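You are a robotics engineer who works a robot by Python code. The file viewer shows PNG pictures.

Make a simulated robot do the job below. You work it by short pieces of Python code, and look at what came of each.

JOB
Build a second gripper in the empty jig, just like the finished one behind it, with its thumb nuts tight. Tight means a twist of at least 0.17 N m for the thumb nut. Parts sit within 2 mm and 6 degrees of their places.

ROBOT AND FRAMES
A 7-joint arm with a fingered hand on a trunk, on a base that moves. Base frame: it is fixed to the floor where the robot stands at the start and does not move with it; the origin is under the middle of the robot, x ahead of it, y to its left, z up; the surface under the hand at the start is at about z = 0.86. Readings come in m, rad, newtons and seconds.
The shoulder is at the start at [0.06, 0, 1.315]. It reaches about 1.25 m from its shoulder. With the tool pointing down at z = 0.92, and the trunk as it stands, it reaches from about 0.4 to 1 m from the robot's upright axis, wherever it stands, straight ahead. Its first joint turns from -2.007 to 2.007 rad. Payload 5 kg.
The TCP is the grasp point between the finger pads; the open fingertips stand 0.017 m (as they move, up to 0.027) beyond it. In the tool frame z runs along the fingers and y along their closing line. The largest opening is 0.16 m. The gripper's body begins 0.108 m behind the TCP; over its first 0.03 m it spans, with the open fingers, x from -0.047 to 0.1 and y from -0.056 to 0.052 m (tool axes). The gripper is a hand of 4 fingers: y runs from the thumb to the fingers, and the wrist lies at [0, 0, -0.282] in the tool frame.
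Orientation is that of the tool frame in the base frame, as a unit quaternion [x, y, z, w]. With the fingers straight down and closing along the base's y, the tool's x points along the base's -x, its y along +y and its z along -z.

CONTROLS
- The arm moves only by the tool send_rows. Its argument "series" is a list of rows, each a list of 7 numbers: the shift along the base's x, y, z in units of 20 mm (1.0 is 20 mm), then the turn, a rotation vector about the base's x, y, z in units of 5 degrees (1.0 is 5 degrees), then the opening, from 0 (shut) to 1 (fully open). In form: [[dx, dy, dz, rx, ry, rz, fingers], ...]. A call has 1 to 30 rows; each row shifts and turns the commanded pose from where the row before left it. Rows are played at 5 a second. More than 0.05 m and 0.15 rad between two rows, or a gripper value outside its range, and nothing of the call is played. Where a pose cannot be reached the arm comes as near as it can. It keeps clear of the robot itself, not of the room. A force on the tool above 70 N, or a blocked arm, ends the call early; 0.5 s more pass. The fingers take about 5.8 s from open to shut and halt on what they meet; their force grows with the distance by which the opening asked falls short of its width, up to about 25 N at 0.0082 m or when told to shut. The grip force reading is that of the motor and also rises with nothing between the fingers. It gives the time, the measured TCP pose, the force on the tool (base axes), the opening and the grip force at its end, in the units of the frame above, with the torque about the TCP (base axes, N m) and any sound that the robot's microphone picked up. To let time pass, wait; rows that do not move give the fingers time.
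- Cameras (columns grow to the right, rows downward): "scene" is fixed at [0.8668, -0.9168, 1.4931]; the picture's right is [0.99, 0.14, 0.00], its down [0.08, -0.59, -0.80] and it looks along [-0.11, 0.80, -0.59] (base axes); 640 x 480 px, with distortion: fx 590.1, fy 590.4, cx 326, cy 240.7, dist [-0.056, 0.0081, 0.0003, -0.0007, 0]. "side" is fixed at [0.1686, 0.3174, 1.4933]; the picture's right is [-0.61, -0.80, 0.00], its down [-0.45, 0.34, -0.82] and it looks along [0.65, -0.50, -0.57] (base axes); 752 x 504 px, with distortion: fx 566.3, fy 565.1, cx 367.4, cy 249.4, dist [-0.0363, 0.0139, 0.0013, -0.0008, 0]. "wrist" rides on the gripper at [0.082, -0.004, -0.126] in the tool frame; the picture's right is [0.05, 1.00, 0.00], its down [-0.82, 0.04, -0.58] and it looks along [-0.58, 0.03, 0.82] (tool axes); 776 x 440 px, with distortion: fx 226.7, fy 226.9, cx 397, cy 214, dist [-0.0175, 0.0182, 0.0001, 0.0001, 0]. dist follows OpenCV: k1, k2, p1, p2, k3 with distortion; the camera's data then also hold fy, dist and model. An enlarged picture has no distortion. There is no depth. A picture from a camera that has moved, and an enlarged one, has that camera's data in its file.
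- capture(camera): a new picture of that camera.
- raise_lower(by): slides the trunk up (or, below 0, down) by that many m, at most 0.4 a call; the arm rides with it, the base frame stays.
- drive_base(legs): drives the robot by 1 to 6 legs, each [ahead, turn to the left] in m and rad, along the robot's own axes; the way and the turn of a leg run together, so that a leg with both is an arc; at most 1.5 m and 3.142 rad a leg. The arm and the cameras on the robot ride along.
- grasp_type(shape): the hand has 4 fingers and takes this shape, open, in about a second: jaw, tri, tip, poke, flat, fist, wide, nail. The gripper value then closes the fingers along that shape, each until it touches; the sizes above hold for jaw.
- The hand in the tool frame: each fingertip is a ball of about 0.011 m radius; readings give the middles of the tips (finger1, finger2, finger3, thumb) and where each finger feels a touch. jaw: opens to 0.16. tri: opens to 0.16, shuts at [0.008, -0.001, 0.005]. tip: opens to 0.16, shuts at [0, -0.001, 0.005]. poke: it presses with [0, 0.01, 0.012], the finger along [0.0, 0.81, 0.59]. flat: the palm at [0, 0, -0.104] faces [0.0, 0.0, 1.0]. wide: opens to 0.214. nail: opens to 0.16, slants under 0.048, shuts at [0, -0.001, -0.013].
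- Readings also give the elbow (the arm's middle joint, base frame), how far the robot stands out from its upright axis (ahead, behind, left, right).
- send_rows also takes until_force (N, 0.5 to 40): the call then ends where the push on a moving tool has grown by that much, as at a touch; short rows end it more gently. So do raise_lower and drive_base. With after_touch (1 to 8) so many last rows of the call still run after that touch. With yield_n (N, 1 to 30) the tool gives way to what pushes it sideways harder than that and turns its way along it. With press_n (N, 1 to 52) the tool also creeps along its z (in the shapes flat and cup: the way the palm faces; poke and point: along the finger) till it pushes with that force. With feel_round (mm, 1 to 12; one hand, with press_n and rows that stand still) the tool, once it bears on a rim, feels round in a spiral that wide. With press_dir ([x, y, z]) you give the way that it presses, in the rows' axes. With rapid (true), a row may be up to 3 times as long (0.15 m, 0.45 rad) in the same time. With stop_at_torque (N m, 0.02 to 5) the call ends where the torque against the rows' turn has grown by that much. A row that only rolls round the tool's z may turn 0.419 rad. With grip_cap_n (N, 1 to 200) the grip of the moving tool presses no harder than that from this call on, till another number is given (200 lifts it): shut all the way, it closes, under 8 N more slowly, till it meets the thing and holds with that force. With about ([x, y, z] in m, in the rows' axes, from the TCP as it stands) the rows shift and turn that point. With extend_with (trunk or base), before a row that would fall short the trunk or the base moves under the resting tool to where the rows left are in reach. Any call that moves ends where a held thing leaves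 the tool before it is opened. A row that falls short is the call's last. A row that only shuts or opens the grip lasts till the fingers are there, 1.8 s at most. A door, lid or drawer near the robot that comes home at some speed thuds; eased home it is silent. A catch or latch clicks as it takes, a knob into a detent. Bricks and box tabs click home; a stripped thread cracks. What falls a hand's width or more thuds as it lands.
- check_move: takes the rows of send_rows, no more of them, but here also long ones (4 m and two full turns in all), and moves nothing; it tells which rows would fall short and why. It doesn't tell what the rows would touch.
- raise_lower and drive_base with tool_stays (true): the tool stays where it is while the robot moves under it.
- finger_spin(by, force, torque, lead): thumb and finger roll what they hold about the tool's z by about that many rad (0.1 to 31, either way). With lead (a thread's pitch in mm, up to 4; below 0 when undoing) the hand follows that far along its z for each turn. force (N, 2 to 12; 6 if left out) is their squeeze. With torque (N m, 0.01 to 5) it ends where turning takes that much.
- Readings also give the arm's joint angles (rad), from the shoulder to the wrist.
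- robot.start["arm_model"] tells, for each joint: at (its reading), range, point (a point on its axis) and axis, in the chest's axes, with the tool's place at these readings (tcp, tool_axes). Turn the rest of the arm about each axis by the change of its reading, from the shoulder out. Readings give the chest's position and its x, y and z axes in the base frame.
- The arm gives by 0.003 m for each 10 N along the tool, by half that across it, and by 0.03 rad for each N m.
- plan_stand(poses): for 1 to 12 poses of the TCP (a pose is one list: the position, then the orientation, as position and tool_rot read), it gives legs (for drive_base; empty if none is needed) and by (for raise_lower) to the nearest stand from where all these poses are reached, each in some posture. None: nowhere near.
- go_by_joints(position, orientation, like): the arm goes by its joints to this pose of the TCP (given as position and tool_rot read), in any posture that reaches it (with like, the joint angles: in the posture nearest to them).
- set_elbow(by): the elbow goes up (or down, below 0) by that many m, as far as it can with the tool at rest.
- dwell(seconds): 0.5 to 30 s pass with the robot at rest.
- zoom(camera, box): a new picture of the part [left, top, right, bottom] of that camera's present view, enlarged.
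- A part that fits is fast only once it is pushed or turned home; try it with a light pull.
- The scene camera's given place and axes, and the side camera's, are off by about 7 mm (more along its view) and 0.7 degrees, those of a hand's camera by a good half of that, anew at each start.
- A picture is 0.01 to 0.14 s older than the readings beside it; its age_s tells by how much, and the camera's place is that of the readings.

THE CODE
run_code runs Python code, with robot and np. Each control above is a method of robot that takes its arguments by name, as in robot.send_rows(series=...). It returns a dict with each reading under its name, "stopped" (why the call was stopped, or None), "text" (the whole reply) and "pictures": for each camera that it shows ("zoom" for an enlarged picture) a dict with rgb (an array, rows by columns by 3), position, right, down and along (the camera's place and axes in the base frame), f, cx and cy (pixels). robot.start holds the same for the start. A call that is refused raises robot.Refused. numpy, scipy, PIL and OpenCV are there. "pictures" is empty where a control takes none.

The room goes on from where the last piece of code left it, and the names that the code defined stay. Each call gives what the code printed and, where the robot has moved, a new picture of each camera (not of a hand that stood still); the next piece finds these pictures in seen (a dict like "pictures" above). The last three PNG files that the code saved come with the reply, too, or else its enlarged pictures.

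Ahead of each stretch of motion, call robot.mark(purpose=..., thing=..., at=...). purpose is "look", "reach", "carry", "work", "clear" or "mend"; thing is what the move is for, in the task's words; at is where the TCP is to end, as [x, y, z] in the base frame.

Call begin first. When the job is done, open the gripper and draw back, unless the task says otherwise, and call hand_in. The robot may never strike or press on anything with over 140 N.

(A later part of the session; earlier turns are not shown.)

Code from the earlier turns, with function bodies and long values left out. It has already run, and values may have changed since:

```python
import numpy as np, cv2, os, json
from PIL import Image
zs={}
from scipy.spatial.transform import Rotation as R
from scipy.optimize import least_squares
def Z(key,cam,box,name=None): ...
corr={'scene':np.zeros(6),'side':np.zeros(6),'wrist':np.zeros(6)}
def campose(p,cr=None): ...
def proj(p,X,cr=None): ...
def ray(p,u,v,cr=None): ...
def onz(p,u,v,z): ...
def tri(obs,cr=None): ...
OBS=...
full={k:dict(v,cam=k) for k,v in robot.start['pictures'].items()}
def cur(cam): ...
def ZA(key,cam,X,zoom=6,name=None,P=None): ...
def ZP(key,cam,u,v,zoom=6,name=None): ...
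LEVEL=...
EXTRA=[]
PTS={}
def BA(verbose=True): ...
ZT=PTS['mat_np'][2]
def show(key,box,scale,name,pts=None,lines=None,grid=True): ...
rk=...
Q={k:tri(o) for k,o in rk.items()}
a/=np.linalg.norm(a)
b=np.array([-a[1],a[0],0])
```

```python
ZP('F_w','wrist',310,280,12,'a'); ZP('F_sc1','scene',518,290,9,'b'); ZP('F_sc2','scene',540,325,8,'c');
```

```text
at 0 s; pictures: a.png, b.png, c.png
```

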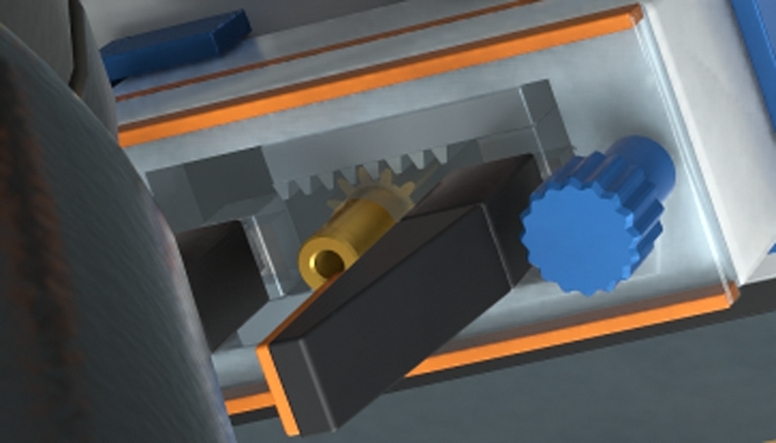

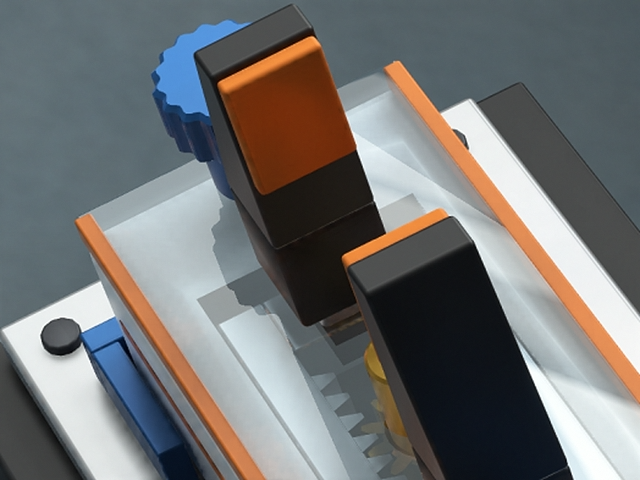

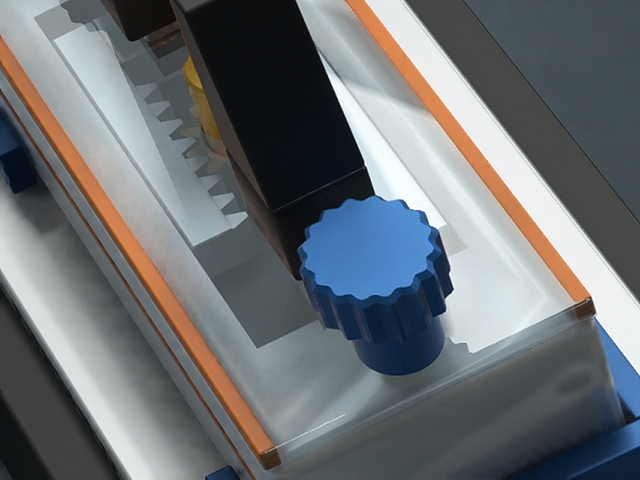

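```python
def unit(v): v=np.array(v,float); return v/np.linalg.norm(v)
def finframe():
    u=unit(PTS['fb_np']-PTS['fb_nm']); v=PTS['fb_np']-PTS['fb_fp']; v=unit(v-u*(u@v)); w=np.cross(u,v)
    return (PTS['fb_fp']+PTS['fb_nm'])/2,np.array([u,v,w]).T
Fo,FM=finframe(); print(Fo,FM)
def onpl(key,u,v,o0,M,h):
    o,d=ray(zs[key],u,v); o=(o-o0)@M; d=d@M; return o+d*(h-o[2])/d[2]
loc=lambda X:np.round((X-Fo)@FM*1000,1)
for n,o in {'nut+':{'F_w':(577,243),'finw':(394,292),'F_sc1':(214,68)},'pocket corner':{'F_w':(548,79),'F_sc1':(195,299)},'cov corner':{'F_w':(641,12),'F_sc1':(76,219)},'cov corner2':{'F_w':(732,305),'F_sc1':(399,61)},
  'fingertop a':{'F_w':(302,339),'F_sc1':(196,50)},'fingertop b':{'F_w':(333,432),'F_sc1':(295,4)},'rack back head':{'F_w':(521,88),'F_sc1':(217,323)},'rack back end':{'F_w':(262,147),'F_sc2':(192,247)},'rack root end':{'F_w':(275,183),'F_sc2':(234,229)}}.items():
    X,e=tri(o); print(n,loc(X),np.round(e,2))
# empty jig
for n,o in {'wall out np':{'j_sc':(106,82),'j_si':(479,331),'f2_w':(251,79)},'wall out fp':{'j_sc':(277,57),'j_si':(299,271),'f2_w':(337,217)},'wall out nm':{'j_sc':(206,376),'j_si':(657,145)},'wall out fm':{'j_sc':(400,342),'j_si':(487,95)},
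 'wall bottom nm':{'j_sc':(207,395),'j_si':(654,172)},'plate np':{'j_sc':(70,74),'j_si':(478,399),'f2_w':(293,31)},'plate fp':{'j_sc':(284,41),'j_si':(245,319),'f2_w':(395,210)},
 'arm np out':{'j_sc':(123,138),'j_si':(520,288),'f2_w':(191,102)},'arm np in':{'j_sc':(137,136),'j_si':(508,285),'f2_w':(196,112)},'arm fp in':{'j_sc':(286,112),'j_si':(355,234),'f2_w':(275,223)},'arm fp out':{'j_sc':(299,110),'j_si':(343,230),'f2_w':(281,234)}}.items():
    X,e=tri(o); 
    u=unit(PTS['jb_np']-PTS['jb_nm']); v=np.array([-u[1],u[0],0]); c=(PTS['jb_fp']+PTS['jb_nm'])/2
    print(n,np.round([(X-c)@u*1000,(X-c)@v*1000,(X[2]-ZT)*1000],1),np.round(e,2))
print(c,np.degrees(np.arctan2(u[1],u[0])))
```

```text
[ 1.063  -0.3013  0.9076] [[-0.3481 -0.8515 -0.3921]
 [ 0.9374 -0.3166 -0.1448]
 [-0.0008 -0.418   0.9084]]
nut+ [56.3  1.6 70.5] [0.88 0.55 0.46]
pocket corner [41.9 19.9 39.3] [0.22 0.22]
cov corner [65.2 29.1 42.4] [0.21 0.21]
cov corner2 [ 63.9 -27.8  44.2] [0.08 0.08]
fingertop a [ 27.9   9.7 106.7] [0.15 0.15]
fingertop b [ 27.3  -6.4 107. ] [0.04 0.04]
rack back head [36.  19.1 38.8] [0.14 0.14]
rack back end [-17.4  19.2  38.7] [0.1 0.1]
rack root end [-17.6  11.7  38.6] [0.02 0.02]
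wall out np [70.  34.5 19.4] [0.3  0.43 0.72]
wall out fp [ 69.3 -34.6  19.1] [0.07 0.27 0.26]
wall out nm [-70.4  34.1  19.5] [0.1 0.1]
wall out fm [-70.5 -34.5  19.1] [0.11 0.11]
wall bottom nm [-70.1  33.6   8.4] [0.44 0.44]
plate np [89.7 44.4  6.7] [0.61 0.76 1.03]
plate fp [ 89.  -44.5   7. ] [0.03 0.16 0.19]
arm np out [40.3 34.3 19.6] [0.62 0.29 0.5 ]
arm np in [39.9 29.5 19.5] [0.08 0.22 0.24]
arm fp in [ 40.4 -29.   19.4] [0.21 0.58 0.53]
arm fp out [ 40.1 -34.3  19.6] [0.26 0.3  0.44]
[ 0.8655 -0.3742  0.8731] 110.3906131338359
at 0 s; pictures: none, as the robot has not moved
```

```python
def sphere_outline(p,C,r):
    o,M=campose(p); d=unit(C-o); a=unit(np.cross(d,[0.3,0.2,1])); b=np.cross(d,a); D=np.linalg.norm(C-o); rr=r/np.sqrt(1-(r/D)**2)
    t=np.linspace(0,2*np.pi,49); return C+rr*(np.outer(np.cos(t),a)+np.outer(np.sin(t),b))
def tipsW(s): return np.array(s['position'])+R.from_quat(s['tool_rot']).apply(np.array(s['fingertips']))
S=robot.start; S0=S
T=tipsW(S)
ZA('th_si','side',T[3],8); ZA('th_sc','scene',T[3],8)
show('t_si2',(180,150,520,400),2.5,'a',lines=[sphere_outline(zs['t_si2'],c,.011) for c in T])
im1=show('th_si',(230,100,530,380),1.6,None,lines=[sphere_outline(zs['th_si'],c,.011) for c in T])
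im2=show('th_sc',(170,100,470,380),1.6,None,lines=[sphere_outline(zs['th_sc'],c,.011) for c in T])
Image.fromarray(np.hstack([im1,im2])).save('b.png')
show('t_sc',(300,170,480,290),4,'c',lines=[sphere_outline(zs['t_sc'],c,.011) for c in T])
R0=R.from_quat([0,1,0,0])
def ori(yaw,tilt=0): return R.from_euler('z',yaw,degrees=True)*R0*R.from_euler('y',tilt,degrees=True)
def pose(X,yaw,tilt=0): return [float(x) for x in list(X)+list(ori(yaw,tilt).as_quat())]
print(ori(0,-15).as_matrix())
ps=[pose([.91,.045,.885],30.5),pose([.8655,-.374,.89],-69.6),pose([.885,-.427,.93],-69.6),pose([.972,-.324,.885],20.4,-18),pose([.965,.177,.885],30),pose([.609,.125,.88],-30),pose([.723,.002,.885],-96),pose([.8655,-.374,1.05],-69.6),pose([.965,.177,1.0],30)]
print(robot.plan_stand(poses=ps))
```

```text
[[-0.9659  0.      0.2588]
 [ 0.      1.      0.    ]
 [-0.2588  0.     -0.9659]]
{'stopped': None, 'text': 'legs: [[0.225, 0.0]]\nby: 0.0', 'legs': [[0.225, 0.0]], 'by': 0.0, 'pictures': {}}
at 0 s; pictures: scene, wrist, side, a.png, b.png, c.png
```

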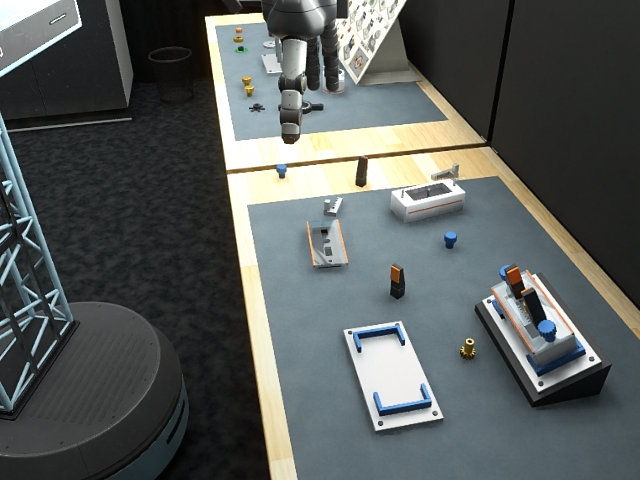

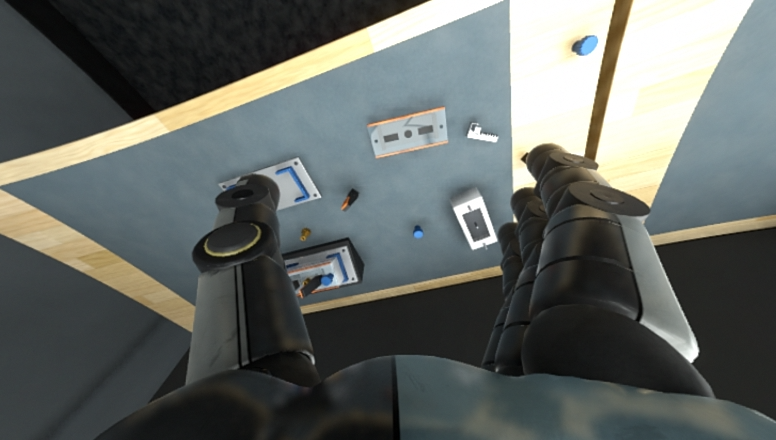

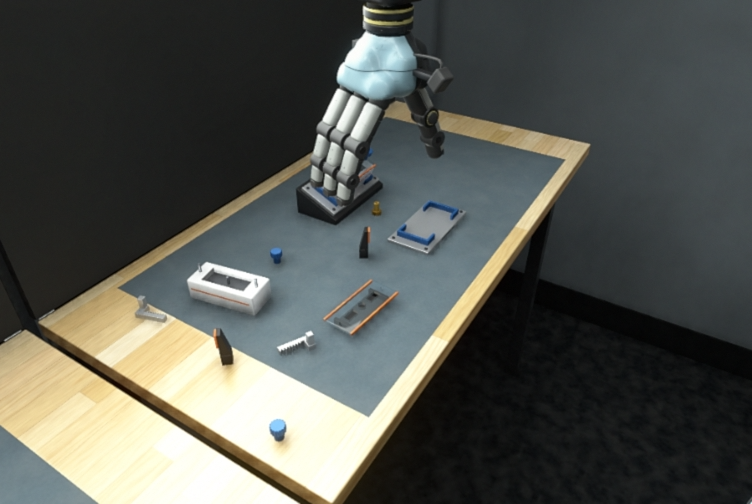

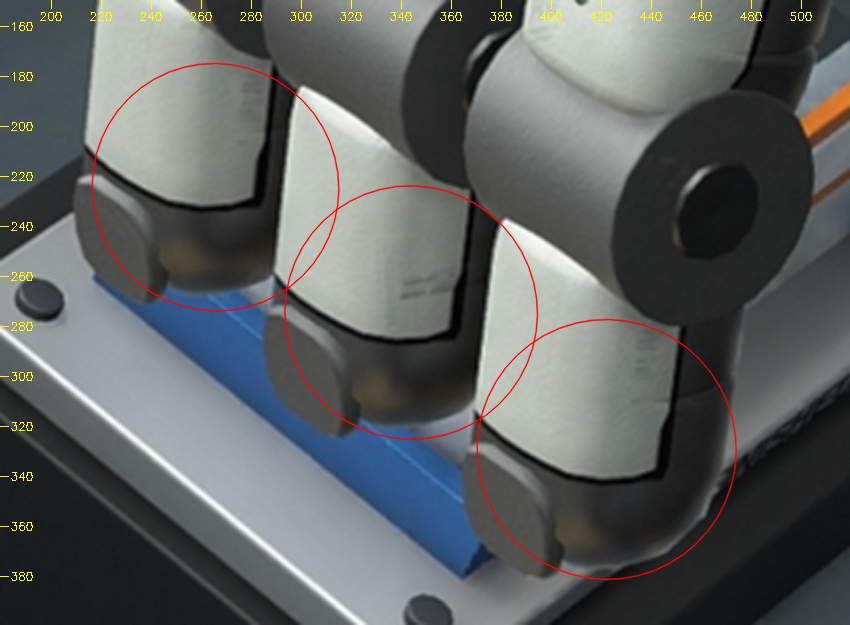

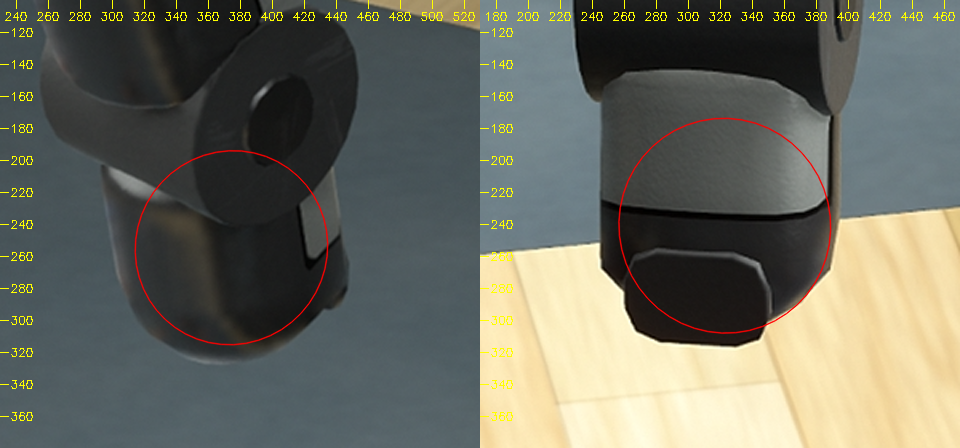

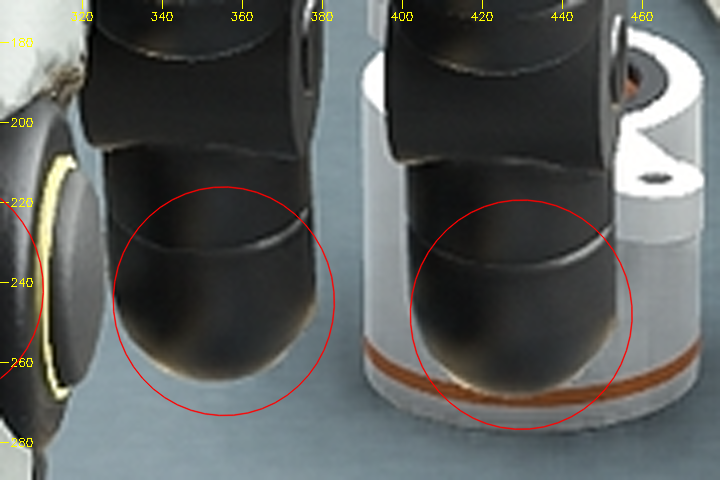

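```python
p=Z('leg','side',[440,130,640,400]); 
Image.fromarray((np.clip((p['rgb']/255.)**0.45,0,1)*255).astype(np.uint8)).save('a.png')
p=Z('base','scene',[0,150,420,480]); 
Image.fromarray((np.clip((p['rgb']/255.)**0.5,0,1)*255).astype(np.uint8)).save('b.png')
print('table corners',onz('n1_sc',93,148,ZT),onz('m_si',555,157,ZT),onz('m2_sc',436,70,ZT))
```

```text
table corners [0.4915 0.1197 0.8633] [ 0.9059 -0.9944  0.8633] [1.0485 0.3267 0.8633]
at 0 s; pictures: a.png, b.png
```

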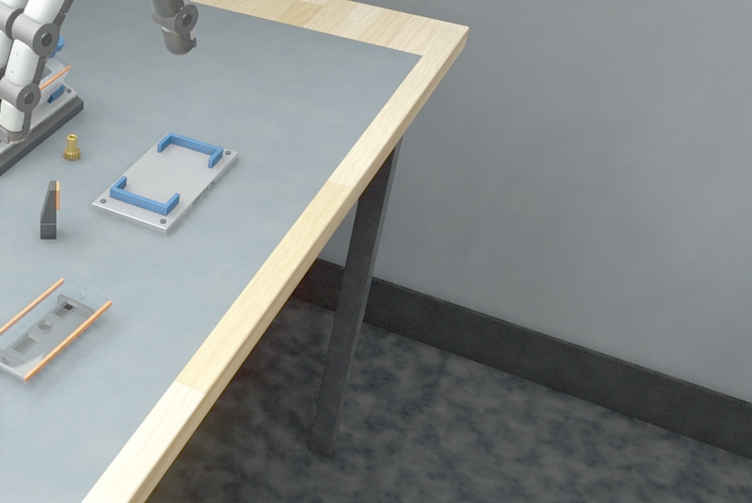

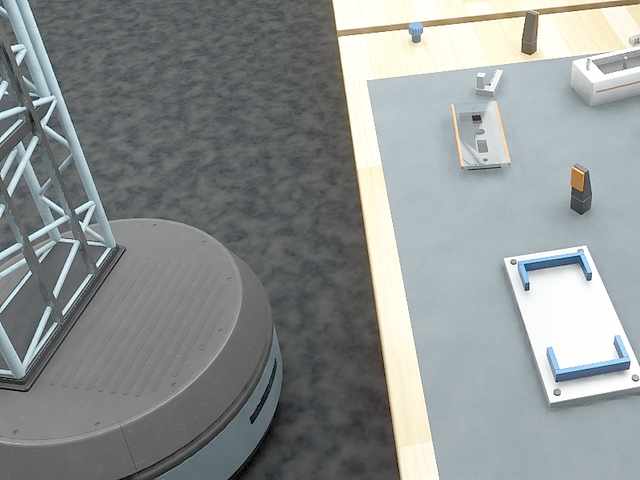

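```python
U=unit([np.cos(np.radians(110.39)),np.sin(np.radians(110.39)),0]); V=np.array([-U[1],U[0],0])
c=np.array([0.9059,-0.9944,0])
for uv in [(308,449),(332,457)]:
    X=onz('leg',*uv,0); d=X-c; print(X,d@U,d@V, 'mirror',np.array([.4915,.1197,0])-U*(d@U)+V*(d@V))
AM=robot.start['arm_model']; A_at=np.array(AM['at']); A_p=np.array(AM['point']); A_ax=np.array(AM['axis']); A_r=np.array(AM['range'])
def fk(q,full_=False):
    Rm=np.eye(3); t=np.zeros(3); P=[]
    for i in range(7):
        P.append(Rm@A_p[i]+t)
        Ri=R.from_rotvec(unit(A_ax[i])*(q[i]-A_at[i])).as_matrix(); ti=A_p[i]-Ri@A_p[i]
        t=Rm@ti+t; Rm=Rm@Ri
    out=(Rm@np.array(AM['tcp'])+t,Rm@np.array(AM['tool_axes']).T)
    return out+(P,) if full_ else out
def ik(X,Rt,q0,chest,head=0):
    H=R.from_euler('z',head); Xc=H.inv().apply(np.array(X)-chest); Rc=H.inv()*Rt
    def r(q):
        p,M=fk(q); return np.r_[(p-Xc)*10,(R.from_matrix(M)*Rc.inv()).as_rotvec()*2,(q-q0)*0.01]
    s=least_squares(r,np.clip(q0,A_r[:,0]+1e-3,A_r[:,1]-1e-3),bounds=(A_r[:,0],A_r[:,1])); return s.x,np.linalg.norm(s.fun[:6])
q0=np.array(S['joint angles'])
for dx in [0.12,0.15]:
  print(dx)
  for P_ in ps:
    q,e=ik(P_[:3],R.from_quat(P_[3:]),q0,np.array([dx,0,1.315])); print(np.round(P_[:3],3),np.round(q,2),round(e,3))
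```

```text
[ 0.9683 -0.9006  0.    ] 0.06621052868626708 -0.09122923211880721 mirror [0.6001 0.0894 0.    ]
[ 0.9273 -0.9211  0.    ] 0.06127429594301948 -0.04562018639175295 mirror [0.5556 0.0782 0.    ]
0.12
[0.91  0.045 0.885] [ 0.18  1.07  0.36  1.55 -0.56  0.62 -1.64] 0.0
[ 0.866 -0.374  0.89 ] [ 0.53  1.09  0.05  1.39 -0.07  0.67 -0.81] 0.0
[ 0.885 -0.427  0.93 ] [ 0.59  1.1   0.09  1.24 -0.11  0.8  -0.84] 0.0
[ 0.972 -0.324  0.885] [ 0.78  1.22  0.53  1.33 -0.5   0.51 -2.12] 0.0
[0.965 0.177 0.885] [-0.    1.17  0.38  1.29 -0.51  0.77 -1.56] 0.0
[0.609 0.125 0.88 ] [ 0.3   0.98  0.64  2.3  -1.63  0.52  0.68] 0.001
[0.723 0.002 0.885] [-0.12  0.86 -0.14  2.08  0.47  0.23 -0.32] 0.0
[ 0.866 -0.374  1.05 ] [ 0.56  0.87  0.09  1.43 -0.09  0.85 -0.79] 0.0
[0.965 0.177 1.   ] [ 0.03  1.02  0.43  1.34 -0.48  0.88 -1.57] 0.0
0.15
[0.91  0.045 0.885] [ 0.18  1.03  0.35  1.64 -0.57  0.57 -1.6 ] 0.0
[ 0.866 -0.374  0.89 ] [ 0.54  1.05  0.04  1.48 -0.06  0.61 -0.83] 0.0
[ 0.885 -0.427  0.93 ] [ 0.61  1.06  0.07  1.34 -0.09  0.74 -0.86] 0.0
[ 0.972 -0.324  0.885] [ 0.81  1.18  0.53  1.42 -0.53  0.46 -2.1 ] 0.0
[0.965 0.177 0.885] [-0.    1.13  0.37  1.4  -0.52  0.71 -1.52] 0.0
[0.609 0.125 0.88 ] [ 0.45  1.09  0.8   2.36 -1.75  0.71  0.76] 0.0
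[0.723 0.002 0.885] [-0.11  0.85 -0.11  2.15  0.52  0.17 -0.38] 0.0
[ 0.866 -0.374  1.05 ] [ 0.57  0.82  0.08  1.52 -0.08  0.8  -0.81] 0.0
[0.965 0.177 1.   ] [ 0.04  0.97  0.43  1.45 -0.49  0.83 -1.54] 0.0
at 0 s; pictures: none, as the robot has not moved
```

```python
def brief(s):
    print('\n'.join(l for l in s['text'].split('\n') if not l.startswith(('elbow','trunk','stands','chest','shape'))))
robot.mark(purpose='reach',thing='housing',at=[0.91,0.045,0.89])
S=robot.drive_base(legs=[[0.14,0.0]]); print(S['text'])
```

```text
time: 1.4
position: [0.8494, -0.1289, 1.1418]
tool_rot: [-0.002, 1.0, 0.0, -0.001]
wrist_force: [0.3, -0.5, -0.1]
wrist_torque: [0.06, -0.05, 0.03]
opening: 0.1602
finger_force: 0.0
shape: jaw
fingertips: [[0.0299, 0.0896, 0.007], [0.0004, 0.0894, 0.0068], [-0.0294, 0.0901, 0.0069], [0.0, -0.0919, 0.0034]]
joint angles: [0.51, 0.602, 0.414, 1.778, -0.312, 0.829, -1.517]
elbow: [0.4845, -0.1376, 1.7077]
trunk travel left (down, up): [-0.67, 0.32]
robot x, y, heading: [0.1428, -0.0011, -0.0]
stands out: [0.765, 0.31, 0.35, 0.35]
chest position: [0.1393, 0.0, 1.3153]
chest axes: [[1.0, 0.003, 0.0011], [-0.003, 1.0, 0.0], [-0.0011, 0.0, 1.0]]
at 1 s; pictures: scene, wrist, side
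```

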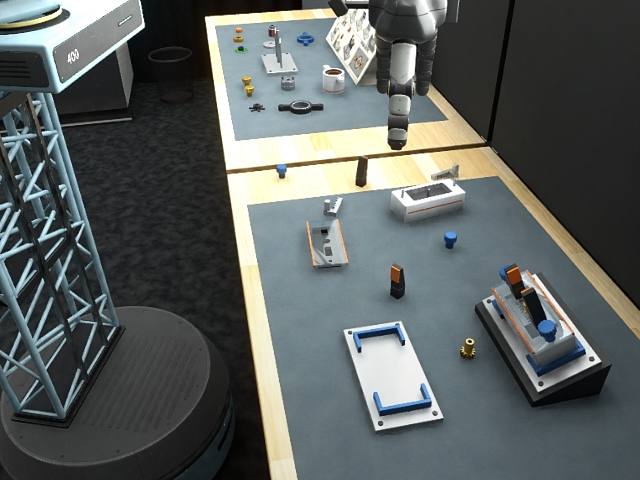

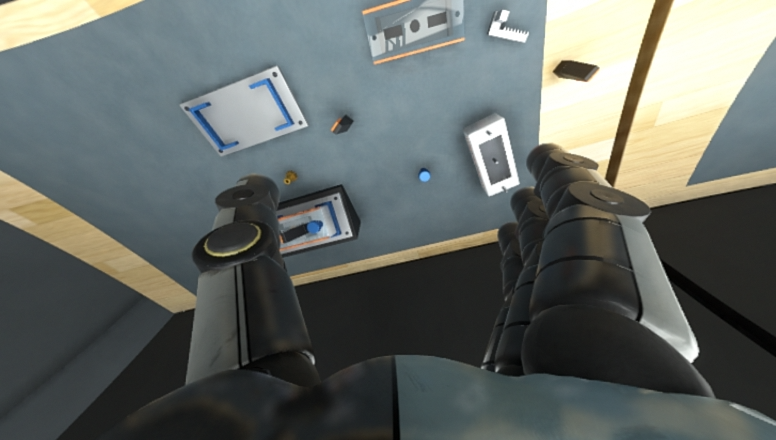

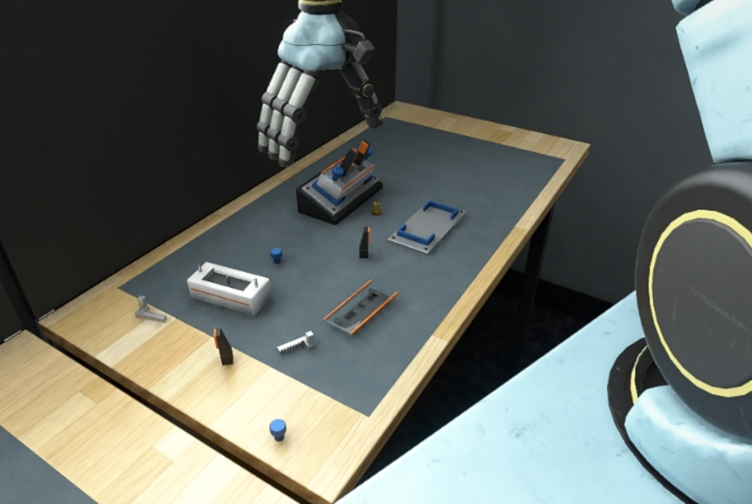

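```python
ZP('w2_j','wrist',244,111,4.5,'a'); ZP('w2_h','wrist',470,155,5,'b'); ZP('w2_c','wrist',450,45,4.5,'c')
print({a:b for a,b in zs['w2_j'].items() if a!='rgb'})
def pred(key):
    p=zs[key]; H,W=p['rgb'].shape[:2]
    print(key,{n:tuple(np.round(proj(p,X),1).tolist()) for n,X in PTS.items() if 0<proj(p,X)[0]<W and 0<proj(p,X)[1]<H})
for k in ['w2_j','w2_h','w2_c']: pred(k)
```

```text
{'position': array([ 0.7692, -0.136 ,  1.2665]), 'right': array([-0.055 ,  0.9985,  0.0004]), 'down': array([0.8147, 0.0446, 0.5781]), 'along': array([ 0.5772,  0.0321, -0.816 ]), 'f': 1015.4, 'cx': 1071.6, 'cy': 683.3, 'age_s': 0.121, 'cam': 'wrist'}
w2_j {'jb_np': (529.7, 55.5), 'jb_fp': (644.2, 271.8), 'jb_nm': (140.8, 213.4)}
w2_h {'studA': (500.4, 120.1), 'studB': (576.1, 402.1), 'pin': (529.2, 258.4), 'pk_np': (552.3, 117.0), 'pk_fp': (603.1, 327.3), 'pk_fm': (497.9, 370.8), 'pk_nm': (437.3, 171.3), 'n2': (169.1, 327.0)}
w2_c {'cv_h1': (54.6, 166.5), 'cv_h2': (430.8, 60.7), 'cv_c': (238.4, 115.3), 'r1_top': (642.3, 69.8)}
at 1 s; pictures: a.png, b.png, c.png
```

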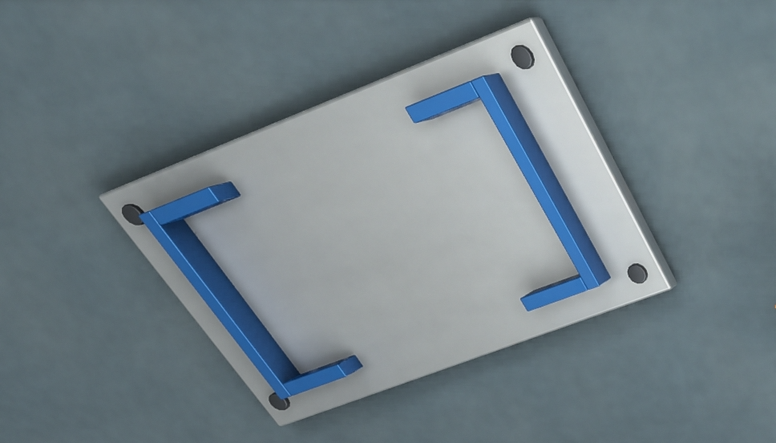

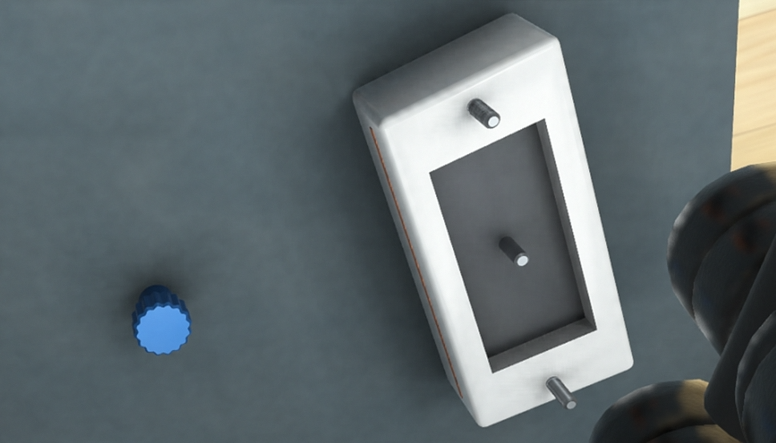

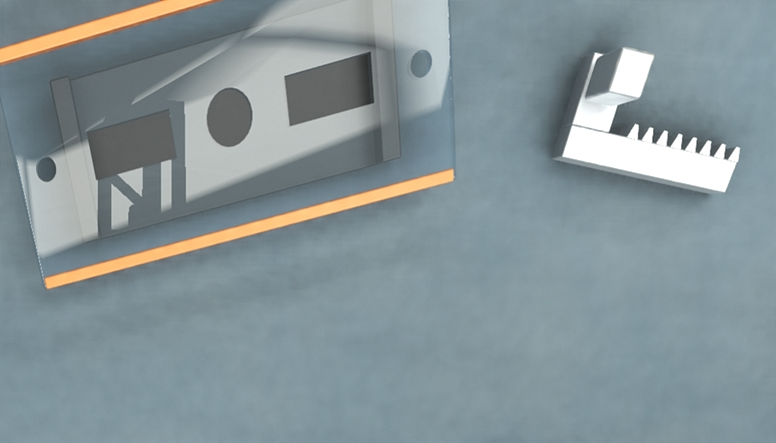

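```python
ZP('F_si','side',345,180,6,'a'); ZP('w2_F','wrist',315,212,5,'b'); ZP('w2_f1','wrist',578,70,8,'c')
for k in ['F_si','w2_F','w2_f1']: pred(k)
```

```text
F_si {'pinion': (564.5, 387.0), 'fb_np': (309.4, 424.9), 'fb_fp': (153.5, 298.0), 'fb_nm': (553.5, 237.9)}
w2_F {'pinion': (256.5, 68.3), 'fb_np': (499.2, 152.9), 'fb_fp': (553.8, 325.6), 'fb_nm': (146.7, 252.7)}
w2_f1 {'f1_top': (514.4, 245.5)}
at 1 s; pictures: a.png, b.png, c.png
```

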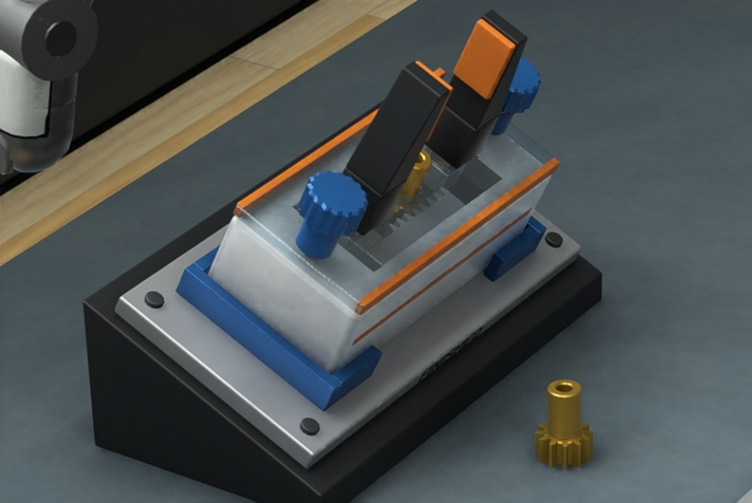

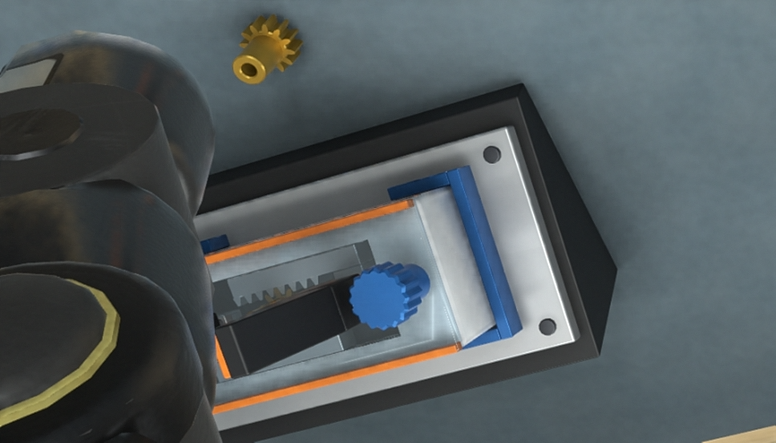

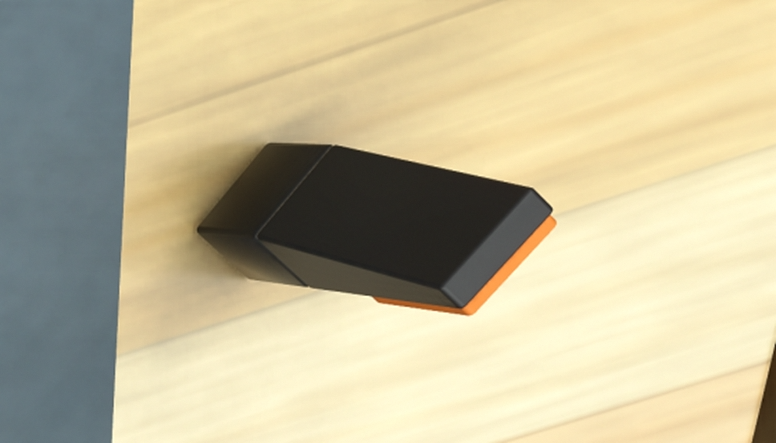

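```python
r=robot.capture(camera='wrist'); print(r.keys(), r['text'])
for k in seen: print(k,seen[k]['position'],seen[k]['right'],seen[k]['along'])
print(zs['F_si']['position'],zs['F_si']['right'])
def camintool(p,s):
    Rt=R.from_quat(s['tool_rot']); return Rt.inv().apply(p['position']-np.array(s['position'])),Rt.inv().apply(np.array([p['right'],p['down'],p['along']]))
print(camintool(zs['h_w'],S0)); print(camintool(zs['w2_j'],S)); print(S['tool_rot'],S['position'])
```

```text
dict_keys(['stopped', 'text', 'taken', 'pictures']) taken
scene [ 0.8668 -0.9168  1.4931] [0.9903 0.1392 0.    ] [-0.112   0.7969 -0.5936]
wrist [ 0.7692 -0.136   1.2665] [-0.055   0.9985  0.0004] [ 0.5772  0.0321 -0.816 ]
side [0.1686 0.3174 1.4933] [-0.6063 -0.7953  0.    ] [ 0.6549 -0.4992 -0.5674]
[0.1686 0.3174 1.4933] [-0.6063 -0.7953  0.    ]
(array([ 0.0816, -0.0043, -0.1245]), array([[ 0.0523,  0.9987, -0.0008],
       [-0.8154,  0.0423, -0.5773],
       [-0.5765,  0.0309,  0.8164]]))
(array([ 0.0805, -0.0068, -0.1245]), array([[ 0.051 ,  0.9987, -0.0003],
       [-0.8137,  0.0413, -0.5797],
       [-0.579 ,  0.0298,  0.8148]]))
[-0.002, 1.0, 0.0, -0.001] [0.8494, -0.1289, 1.1418]
at 1 s; pictures: none, as the robot has not moved
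```

```python
CT=np.array([0.082,-0.004,-0.126]); CAX=camintool(zs['h_w'],S0)[1]
ST={}; stc={}
def setst(p,s):
    sid=s['time']; ST[sid]=(np.array(s['position']),R.from_quat(s['tool_rot'])); stc.setdefault(sid,np.zeros(6)); p['st']=sid
    X,Rt=ST[sid]; p.setdefault('pos_given',p['position']); p['position']=X+Rt.apply(CT); p['right'],p['down'],p['along']=Rt.apply(CAX); p.pop('_M',None)
for k,p in zs.items():
    if p['cam']=='wrist': setst(p,S if k.startswith('w2_') else S0)
def Z(key,cam,box,name=None):
    p=robot.zoom(camera=cam,box=[int(round(b)) for b in box])['pictures']['zoom']; p['cam']=cam; zs[key]=p
    if cam=='wrist': setst(p,S)
    if name: Image.fromarray(p['rgb']).save(name+'.png')
    return p
def cur(cam):
    p=dict(full[cam]); 
    if cam=='wrist': setst(p,S)
    return p
def rv(v): return cv2.Rodrigues(np.array(v,float))[0]
def campose(p,cr=None):
    cr=cr or corr; c=cr[p['cam']]
    if '_M' not in p:
        M=np.array([p['right'],p['down'],p['along']]).T; U_,_,Vt=np.linalg.svd(M); p['_M']=U_@Vt
    M=p['_M']; o=np.array(p['position'])+M@c[:3]; M=M@rv(c[3:])
    if 'st' in p:
        d=cr.get(p['st'],stc[p['st']]); X=ST[p['st']][0]; D=rv(d[3:]); o=X+d[:3]+D@(o-X); M=D@M
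    return o,M
def BA(verbose=True):
    names=list(OBS); X0=np.array([PTS[n] if n in PTS else tri(OBS[n])[0] for n in names])
    cams=['scene','side','wrist']; sts=sorted({zs[k]['st'] for o in OBS.values() for k in o if 'st' in zs[k]}); allc=cams+sts; N=6*len(allc)
    by={}
    for i,n in enumerate(names):
        for k,uv in OBS[n].items(): by.setdefault(k,[]).append((i,*uv))
    by={k:np.array(v) for k,v in by.items()}
    def unpack(x): return {c:x[6*i:6*i+6] for i,c in enumerate(allc)},x[N:].reshape(-1,3)
    def res(x):
        cr,PP=unpack(x); P=dict(zip(names,PP)); r=[]
        for k,a in by.items(): r.append(((proj(zs[k],PP[a[:,0].astype(int)],cr)-a[:,1:])/zs[k].get('sig',.8)).ravel())
        for c in cams:
            s=0.55 if c=='wrist' else 1
            r+=[cr[c][:3]/(np.array([.005,.005,.008])*s),cr[c][3:]/(np.radians(.5)*s)]
        for c in sts: r+=[cr[c][:3]/.0003,cr[c][3:]/.0012]
        for L in LEVEL:
            z=np.array([P[n][2] for n in L]); r.append((z-z.mean())/0.0002)
        for f in EXTRA: r.append(np.atleast_1d(f(P,cr)))
        return np.concatenate(r)
    s=least_squares(res,np.r_[np.concatenate([corr[c] for c in cams]+[stc[c] for c in sts]),X0.ravel()],x_scale=0.001,loss='soft_l1',f_scale=3)
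    cr,PP=unpack(s.x); corr.update({c:cr[c].copy() for c in cams}); stc.update({c:cr[c].copy() for c in sts}); PTS.update(dict(zip(names,PP))); P=PTS
    sd=np.sqrt(np.diag(np.linalg.inv(s.jac.T@s.jac)))
    for i,c in enumerate(allc): print(c,np.round(cr[c][:3]*1000,1),np.round(np.degrees(cr[c][3:]),2),'sd',np.round(sd[6*i:6*i+3]*1000,1),np.round(np.degrees(sd[6*i+3:6*i+6]),2))
    for i,n in enumerate(names):
        e={k:round(float(np.linalg.norm(proj(zs[k],P[n])-uv)),1) for k,uv in OBS[n].items()}
        if verbose or max(e.values())>2: print(n,P[n],'sd',np.round(sd[N+3*i:N+3+3*i]*1000,1),{k:v for k,v in e.items() if v>1.5})
def add(key,**kw):
    for n,uv in kw.items(): OBS.setdefault(n,{})[key]=uv
add('w2_j',jb_np=(521.5,57),jb_fp=(637,273.5),jb_nm=(132,214.5),jb_fm=(278.5,402))
add('j_sc',jb_fm=(412,383))
add('w2_h',studA=(493,121),studB=(571,404.5),pin=(522,259.5),pk_np=(545,119),pk_fp=(596.5,329.5),pk_fm=(491,373),pk_nm=(429,172.5),n2=(161.5,329))
add('w2_c',cv_h1=(46,169),cv_h2=(421.5,63.5),cv_c=(229.5,117),r1_top=(634,73))
add('w2_F',pinion=(249,69),fb_np=(492,154.5),fb_fp=(547.5,327))
add('w2_f1',f1_top=(498,248))
add('F_si',pinion=(564.5,387),fb_np=(309.5,425),fb_fp=(153.5,298),fb_nm=(553.5,238))
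LEVEL[2].append('jb_fm')
BA()
print(np.linalg.norm(PTS['studA']-PTS['studB']),np.linalg.norm(PTS['jb_np']-PTS['jb_nm']),np.linalg.norm(PTS['jb_np']-PTS['jb_fp']))
```

```text
scene [-1.7  1.2  9.2] [-0.04 -0.87 -0.08] sd [3.1 2.9 3.8] [0.06 0.12 0.09]
side [ 2.9 -3.2  6.9] [-0.58  0.06  0.11] sd [2.9 2.6 3.8] [0.05 0.12 0.09]
wrist [ 0.8  0.5 -0.9] [-0.1   0.11  0.2 ] sd [2.4 2.2 3.1] [0.09 0.1  0.12]
0.0 [-0.1  0.1  0.1] [0.01 0.01 0.02] sd [0.3 0.3 0.3] [0.05 0.06 0.05]
1.4 [ 0.1 -0.  -0.1] [ 0.   -0.01 -0.03] sd [0.3 0.3 0.3] [0.05 0.06 0.05]
studA [0.8587 0.0155 0.9242] sd [2.7 2.5 3.1] {}
studB [0.9536 0.0715 0.9243] sd [2.9 2.6 3.1] {'h_w': 2.0}
pin [0.906  0.0436 0.9131] sd [2.8 2.6 3.1] {}
pk_np [0.8613 0.0387 0.9079] sd [2.8 2.5 3.1] {}
pk_fp [0.9322 0.0806 0.9077] sd [2.9 2.6 3.1] {}
pk_fm [0.9512 0.0485 0.9077] sd [2.9 2.6 3.1] {}
pk_nm [0.8802 0.0069 0.9078] sd [2.8 2.5 3.1] {}
cv_h1 [ 0.7512 -0.162   0.8867] sd [2.6 2.4 3.1] {}
cv_h2 [ 0.7218 -0.0558  0.8864] sd [2.6 2.4 3.1] {}
cv_c [ 0.7365 -0.1089  0.8867] sd [2.6 2.4 3.1] {}
r1_top [0.7218 0.0008 0.8975] sd [2.6 2.5 3.1] {}
jb_np [ 0.8018 -0.3093  0.8778] sd [2.6 2.5 3.1] {}
jb_fp [ 0.8681 -0.2846  0.8778] sd [2.7 2.5 3.1] {}
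jb_nm [ 0.8576 -0.459   0.8777] sd [2.7 2.7 3.1] {}
pinion [ 0.9684 -0.3217  0.8957] sd [2.8 2.6 3.1] {}
r2_top [0.9607 0.1743 0.8976] sd [3.  2.8 3.1] {}
f1_top [0.7752 0.1194 0.9287] sd [2.7 2.6 3.1] {}
f2_top [ 0.8613 -0.2132  0.9287] sd [2.7 2.5 3. ] {}
mat_np [0.5631 0.0101 0.8681] sd [2.7 2.5 3.1] {}
mat_nm [ 0.8865 -0.8582  0.8681] sd [3.2 3.9 3.2] {}
mat_fp [1.0515 0.1919 0.868 ] sd [3.1 2.9 3.2] {}
n1 [0.6087 0.1225 0.8933] sd [2.7 2.6 3.1] {}
n2 [ 0.9468 -0.0706  0.8935] sd [2.8 2.5 3.1] {}
fb_np [ 0.9999 -0.2356  0.8969] sd [2.9 2.6 3.1] {}
fb_fp [ 1.0604 -0.2135  0.9271] sd [3.1 2.6 3.1] {}
fb_nm [ 1.0555 -0.3849  0.8971] sd [3.  2.7 3.1] {}
jb_fm [ 0.9242 -0.4342  0.8778] sd [2.8 2.7 3.1] {}
0.1101946302142625 0.1598247536322973 0.07076931939445844
at 1 s; pictures: none, as the robot has not moved
```

```python
from scipy.spatial.transform import Slerp
CMD={'X':np.array(S['position']),'R':R.from_quat(S['tool_rot']),'g':1.0}
def ypr(Rt):
    M=(Rt*R0.inv()).as_matrix(); y=M[:,1]; yaw=np.degrees(np.arctan2(-y[0],y[1]))
    e=(ori(yaw).inv()*Rt).as_euler('XYZ',degrees=True); return np.round([yaw,e[1],e[0]],2)
def rep(s):
    print('t',s['time'],'pos',s['position'],'yaw,tilt,roll',ypr(R.from_quat(s['tool_rot'])),'F',s['wrist_force'],'T',s['wrist_torque'],'open',s['opening'],'grip',s['finger_force'],'stopped',s['stopped'])
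    print('   cmd',CMD['X'],ypr(CMD['R']),'q',s['joint angles']); print('   tips',s['fingertips'])
    known=('time','position','tool_rot','wrist_force','wrist_torque','opening','finger_force','shape','fingertips','joint angles','elbow','trunk travel','robot x','stands out','chest')
    for l in s['text'].split('\n'):
        if not l.startswith(known): print('   |',l)
def path_rows(pts,Rt=None,g=None,vmax=0.04,wmax=0.13,rad=0.05,rot=(0,1),gr=(0,1),nmin=2,yawturn=None,tail=0):
    P=[CMD['X']]+[np.array(p,float) for p in pts]; D=[P[0]]
    for i in range(1,len(P)-1):
        a,b=P[i-1]-P[i],P[i+1]-P[i]; ra=min(rad,np.linalg.norm(a)*.5); rb=min(rad,np.linalg.norm(b)*.5)
        A,B=P[i]+unit(a)*ra,P[i]+unit(b)*rb
        D+=[(1-t)**2*A+2*t*(1-t)*P[i]+t*t*B for t in np.linspace(0,1,12)]
    D=np.array(D+[P[-1]]); s=np.r_[0,np.cumsum(np.linalg.norm(np.diff(D,axis=0),axis=1))]; L=s[-1]
    Ra=CMD['R']; Rt=Rt or Ra; g=CMD['g'] if g is None else g
    dy=yawturn if yawturn is not None else (ypr(Rt)[0]-ypr(Ra)[0]+180)%360-180
    rest=((R.from_euler('z',dy,degrees=True)*Ra).inv()*Rt).as_rotvec()
    u=np.linspace(0,1,600); ramp=lambda w:np.clip((u-w[0])/(w[1]-w[0]),0,1)
    fr=ramp(rot); fg=ramp(gr)
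    if rot!=(0,1): fr=0.5*fr+0.5*(fr*fr*(3-2*fr))
    ang=np.hypot(np.radians(dy),np.linalg.norm(rest))
    cost=np.maximum(np.maximum(np.diff(u)*L/vmax,np.diff(fr)*ang/wmax),np.diff(fg)*abs(g-CMD['g'])*24)+1e-9; c=np.r_[0,np.cumsum(cost)]
    n=max(nmin,int(np.ceil(c[-1]))+2 if c[-1]>1 else nmin)
    w=np.ones(n)
    if n>=5: w[0]=w[-1]=.34; w[1]=w[-2]=.68
    elif n>=3: w[0]=w[-1]=.5
    uu=np.interp(np.cumsum(w)/w.sum()*c[-1],c,u); rows=[]; Xp,Rp=P[0],Ra
    for t in uu:
        X=np.array([np.interp(t*L,s,D[:,k]) for k in range(3)]) if L>0 else P[0]; f=np.interp(t,u,fr)
        Rn=R.from_euler('z',dy*f,degrees=True)*Ra*R.from_rotvec(rest*f)
        rows.append([float(x) for x in [*((X-Xp)/.02),*(np.degrees((Rn*Rp.inv()).as_rotvec())/5),np.clip(CMD['g']+(g-CMD['g'])*np.interp(t,u,fg),0,1)]]); Xp,Rp=X,Rn
    return rows+[[0,0,0,0,0,0,float(g)]]*tail
def send(rows,quiet=False,**kw):
    global S
    k=int(np.ceil(len(rows)/30)); m=int(np.ceil(len(rows)/k))
    for i in range(0,len(rows),m):
        ch=rows[i:i+m]; S=robot.send_rows(series=ch,**kw)
        for r in ch:
            CMD['X']=CMD['X']+np.array(r[:3])*.02; CMD['R']=R.from_rotvec(np.radians(np.array(r[3:6])*5))*CMD['R']; CMD['g']=r[6]
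        if S['stopped']:
            sync(); break
    if not quiet: rep(S)
    return S
def sync(): CMD['X']=np.array(S['position']); CMD['R']=R.from_quat(S['tool_rot'])
def hold(n,g=None): return [[0,0,0,0,0,0,float(CMD['g'] if g is None else g)]]*n
rows=path_rows([[0.905,0.035,1.06],[0.908,0.044,0.985]],ori(30.5),g=0.085/0.16,tail=1)
print(len(rows),robot.check_move(series=rows)['text'])
send(rows);
```

```text
15 every row is in reach
fingertips at the last pose, as now bent (base frame): [[0.839, 0.106, 0.978], [0.865, 0.121, 0.978], [0.891, 0.136, 0.978], [0.957, -0.036, 0.981]]
t 4.8 pos [0.9099, 0.0423, 0.9834] yaw,tilt,roll [30.02  0.03  0.11] F [0.6, 1.2, 0.4] T [0.03, 0.0, -0.02] open 0.0829 grip 0.2 stopped None
   cmd [0.908 0.044 0.985] [30.5  0.  -0. ] q [0.243, 0.902, 0.431, 1.658, -0.538, 0.703, -1.632]
   tips [[0.0298, 0.0506, 0.0058], [-0.0003, 0.0506, 0.0059], [-0.0307, 0.0507, 0.0066], [0.0, -0.0545, 0.0038]]
   | joints allow a turn about the tool's z of: [5.76, -1.745]
at 5 s; pictures: scene, wrist, side
```

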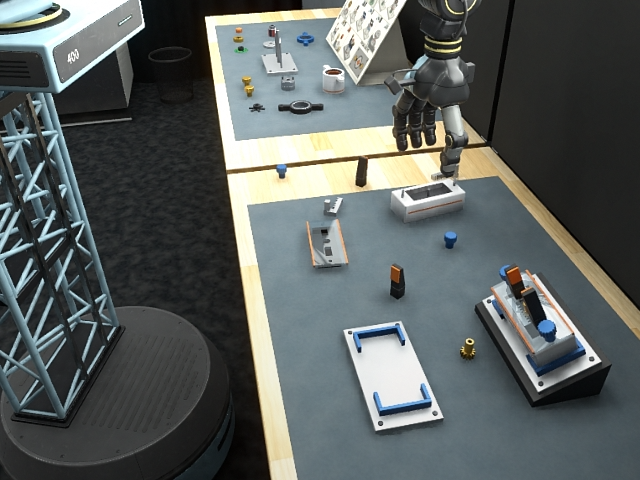

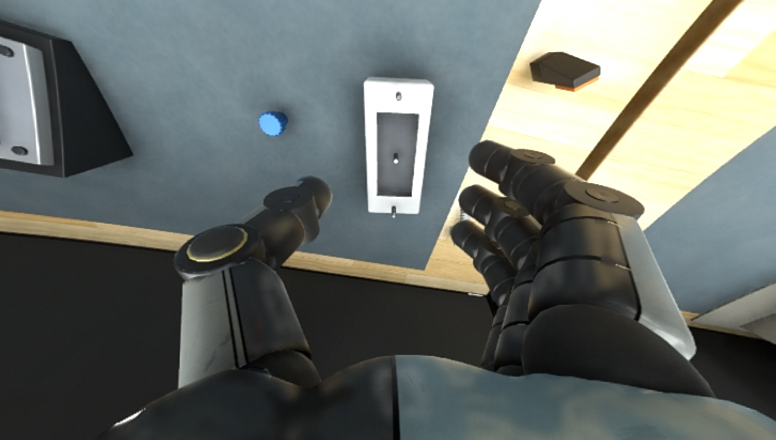

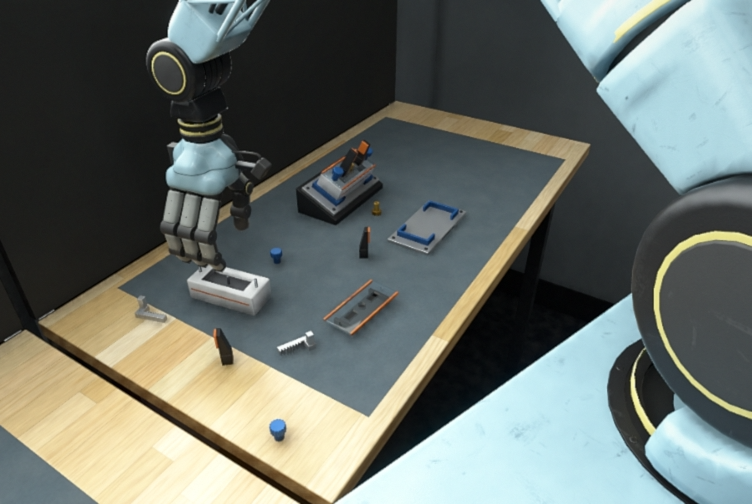

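```python
S3=S
ZP('w3_h','wrist',398,147,2.8,'a'); ZP('w3_n','wrist',272,123,6,'b'); ZP('w3_m','wrist',440,250,6,None); ZP('w3_f1','wrist',568,72,6,None); ZP('w3_F','wrist',60,100,3.2,None)
def mosaic(keys,name,sc=1):
    ims=[zs[k]['rgb'] for k in keys]; Image.fromarray(np.vstack(ims)).save(name+'.png')
mosaic(['w3_m','w3_F'],'c')
for k in ['w3_h','w3_n','w3_m','w3_f1','w3_F']: pred(k)
print(zs['w3_h']['position'],zs['w3_h']['pos_given'],zs['w3_h']['rgb'].shape)
def fkW(s):
    p,M=fk(np.array(s['joint angles'])); A=np.array(s['chest axes']).T; return np.array(s['chest position'])+A@p,R.from_matrix(A@M)
print(fkW(S)[0],ypr(fkW(S)[1]),S['chest position'],S['chest axes'],S['robot x, y, heading'])
```

```text
w3_h {'studA': (399.2, 75.6), 'studB': (382.8, 414.0), 'pin': (389.8, 258.2), 'pk_np': (457.9, 123.1), 'pk_fp': (434.1, 359.8), 'pk_fm': (334.3, 356.5), 'pk_nm': (333.6, 118.0), 'n2': (29.9, 154.8)}
w3_n {'n2': (372.9, 222.2)}
w3_m {'studB': (125.7, 19.3), 'r2_top': (512.9, 180.3), 'mat_fp': (305.8, 342.8)}
w3_f1 {'f1_top': (559.7, 225.0)}
w3_F {'fb_np': (67.6, 100.6), 'fb_fp': (84.3, 388.7)}
[ 0.8408 -0.0019  1.1094] [ 0.8417 -0.0014  1.1092] (443, 776, 3)
[0.9098 0.0437 0.985 ] [30.14  0.13  0.17] [0.1402, 0.0008, 1.3162] [[1.0, 0.0029, -0.0002], [-0.0029, 1.0, 0.0], [0.0002, 0.0, 1.0]] [0.1427, -0.0011, -0.0]
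at 5 s; pictures: a.png, b.png, c.png
```

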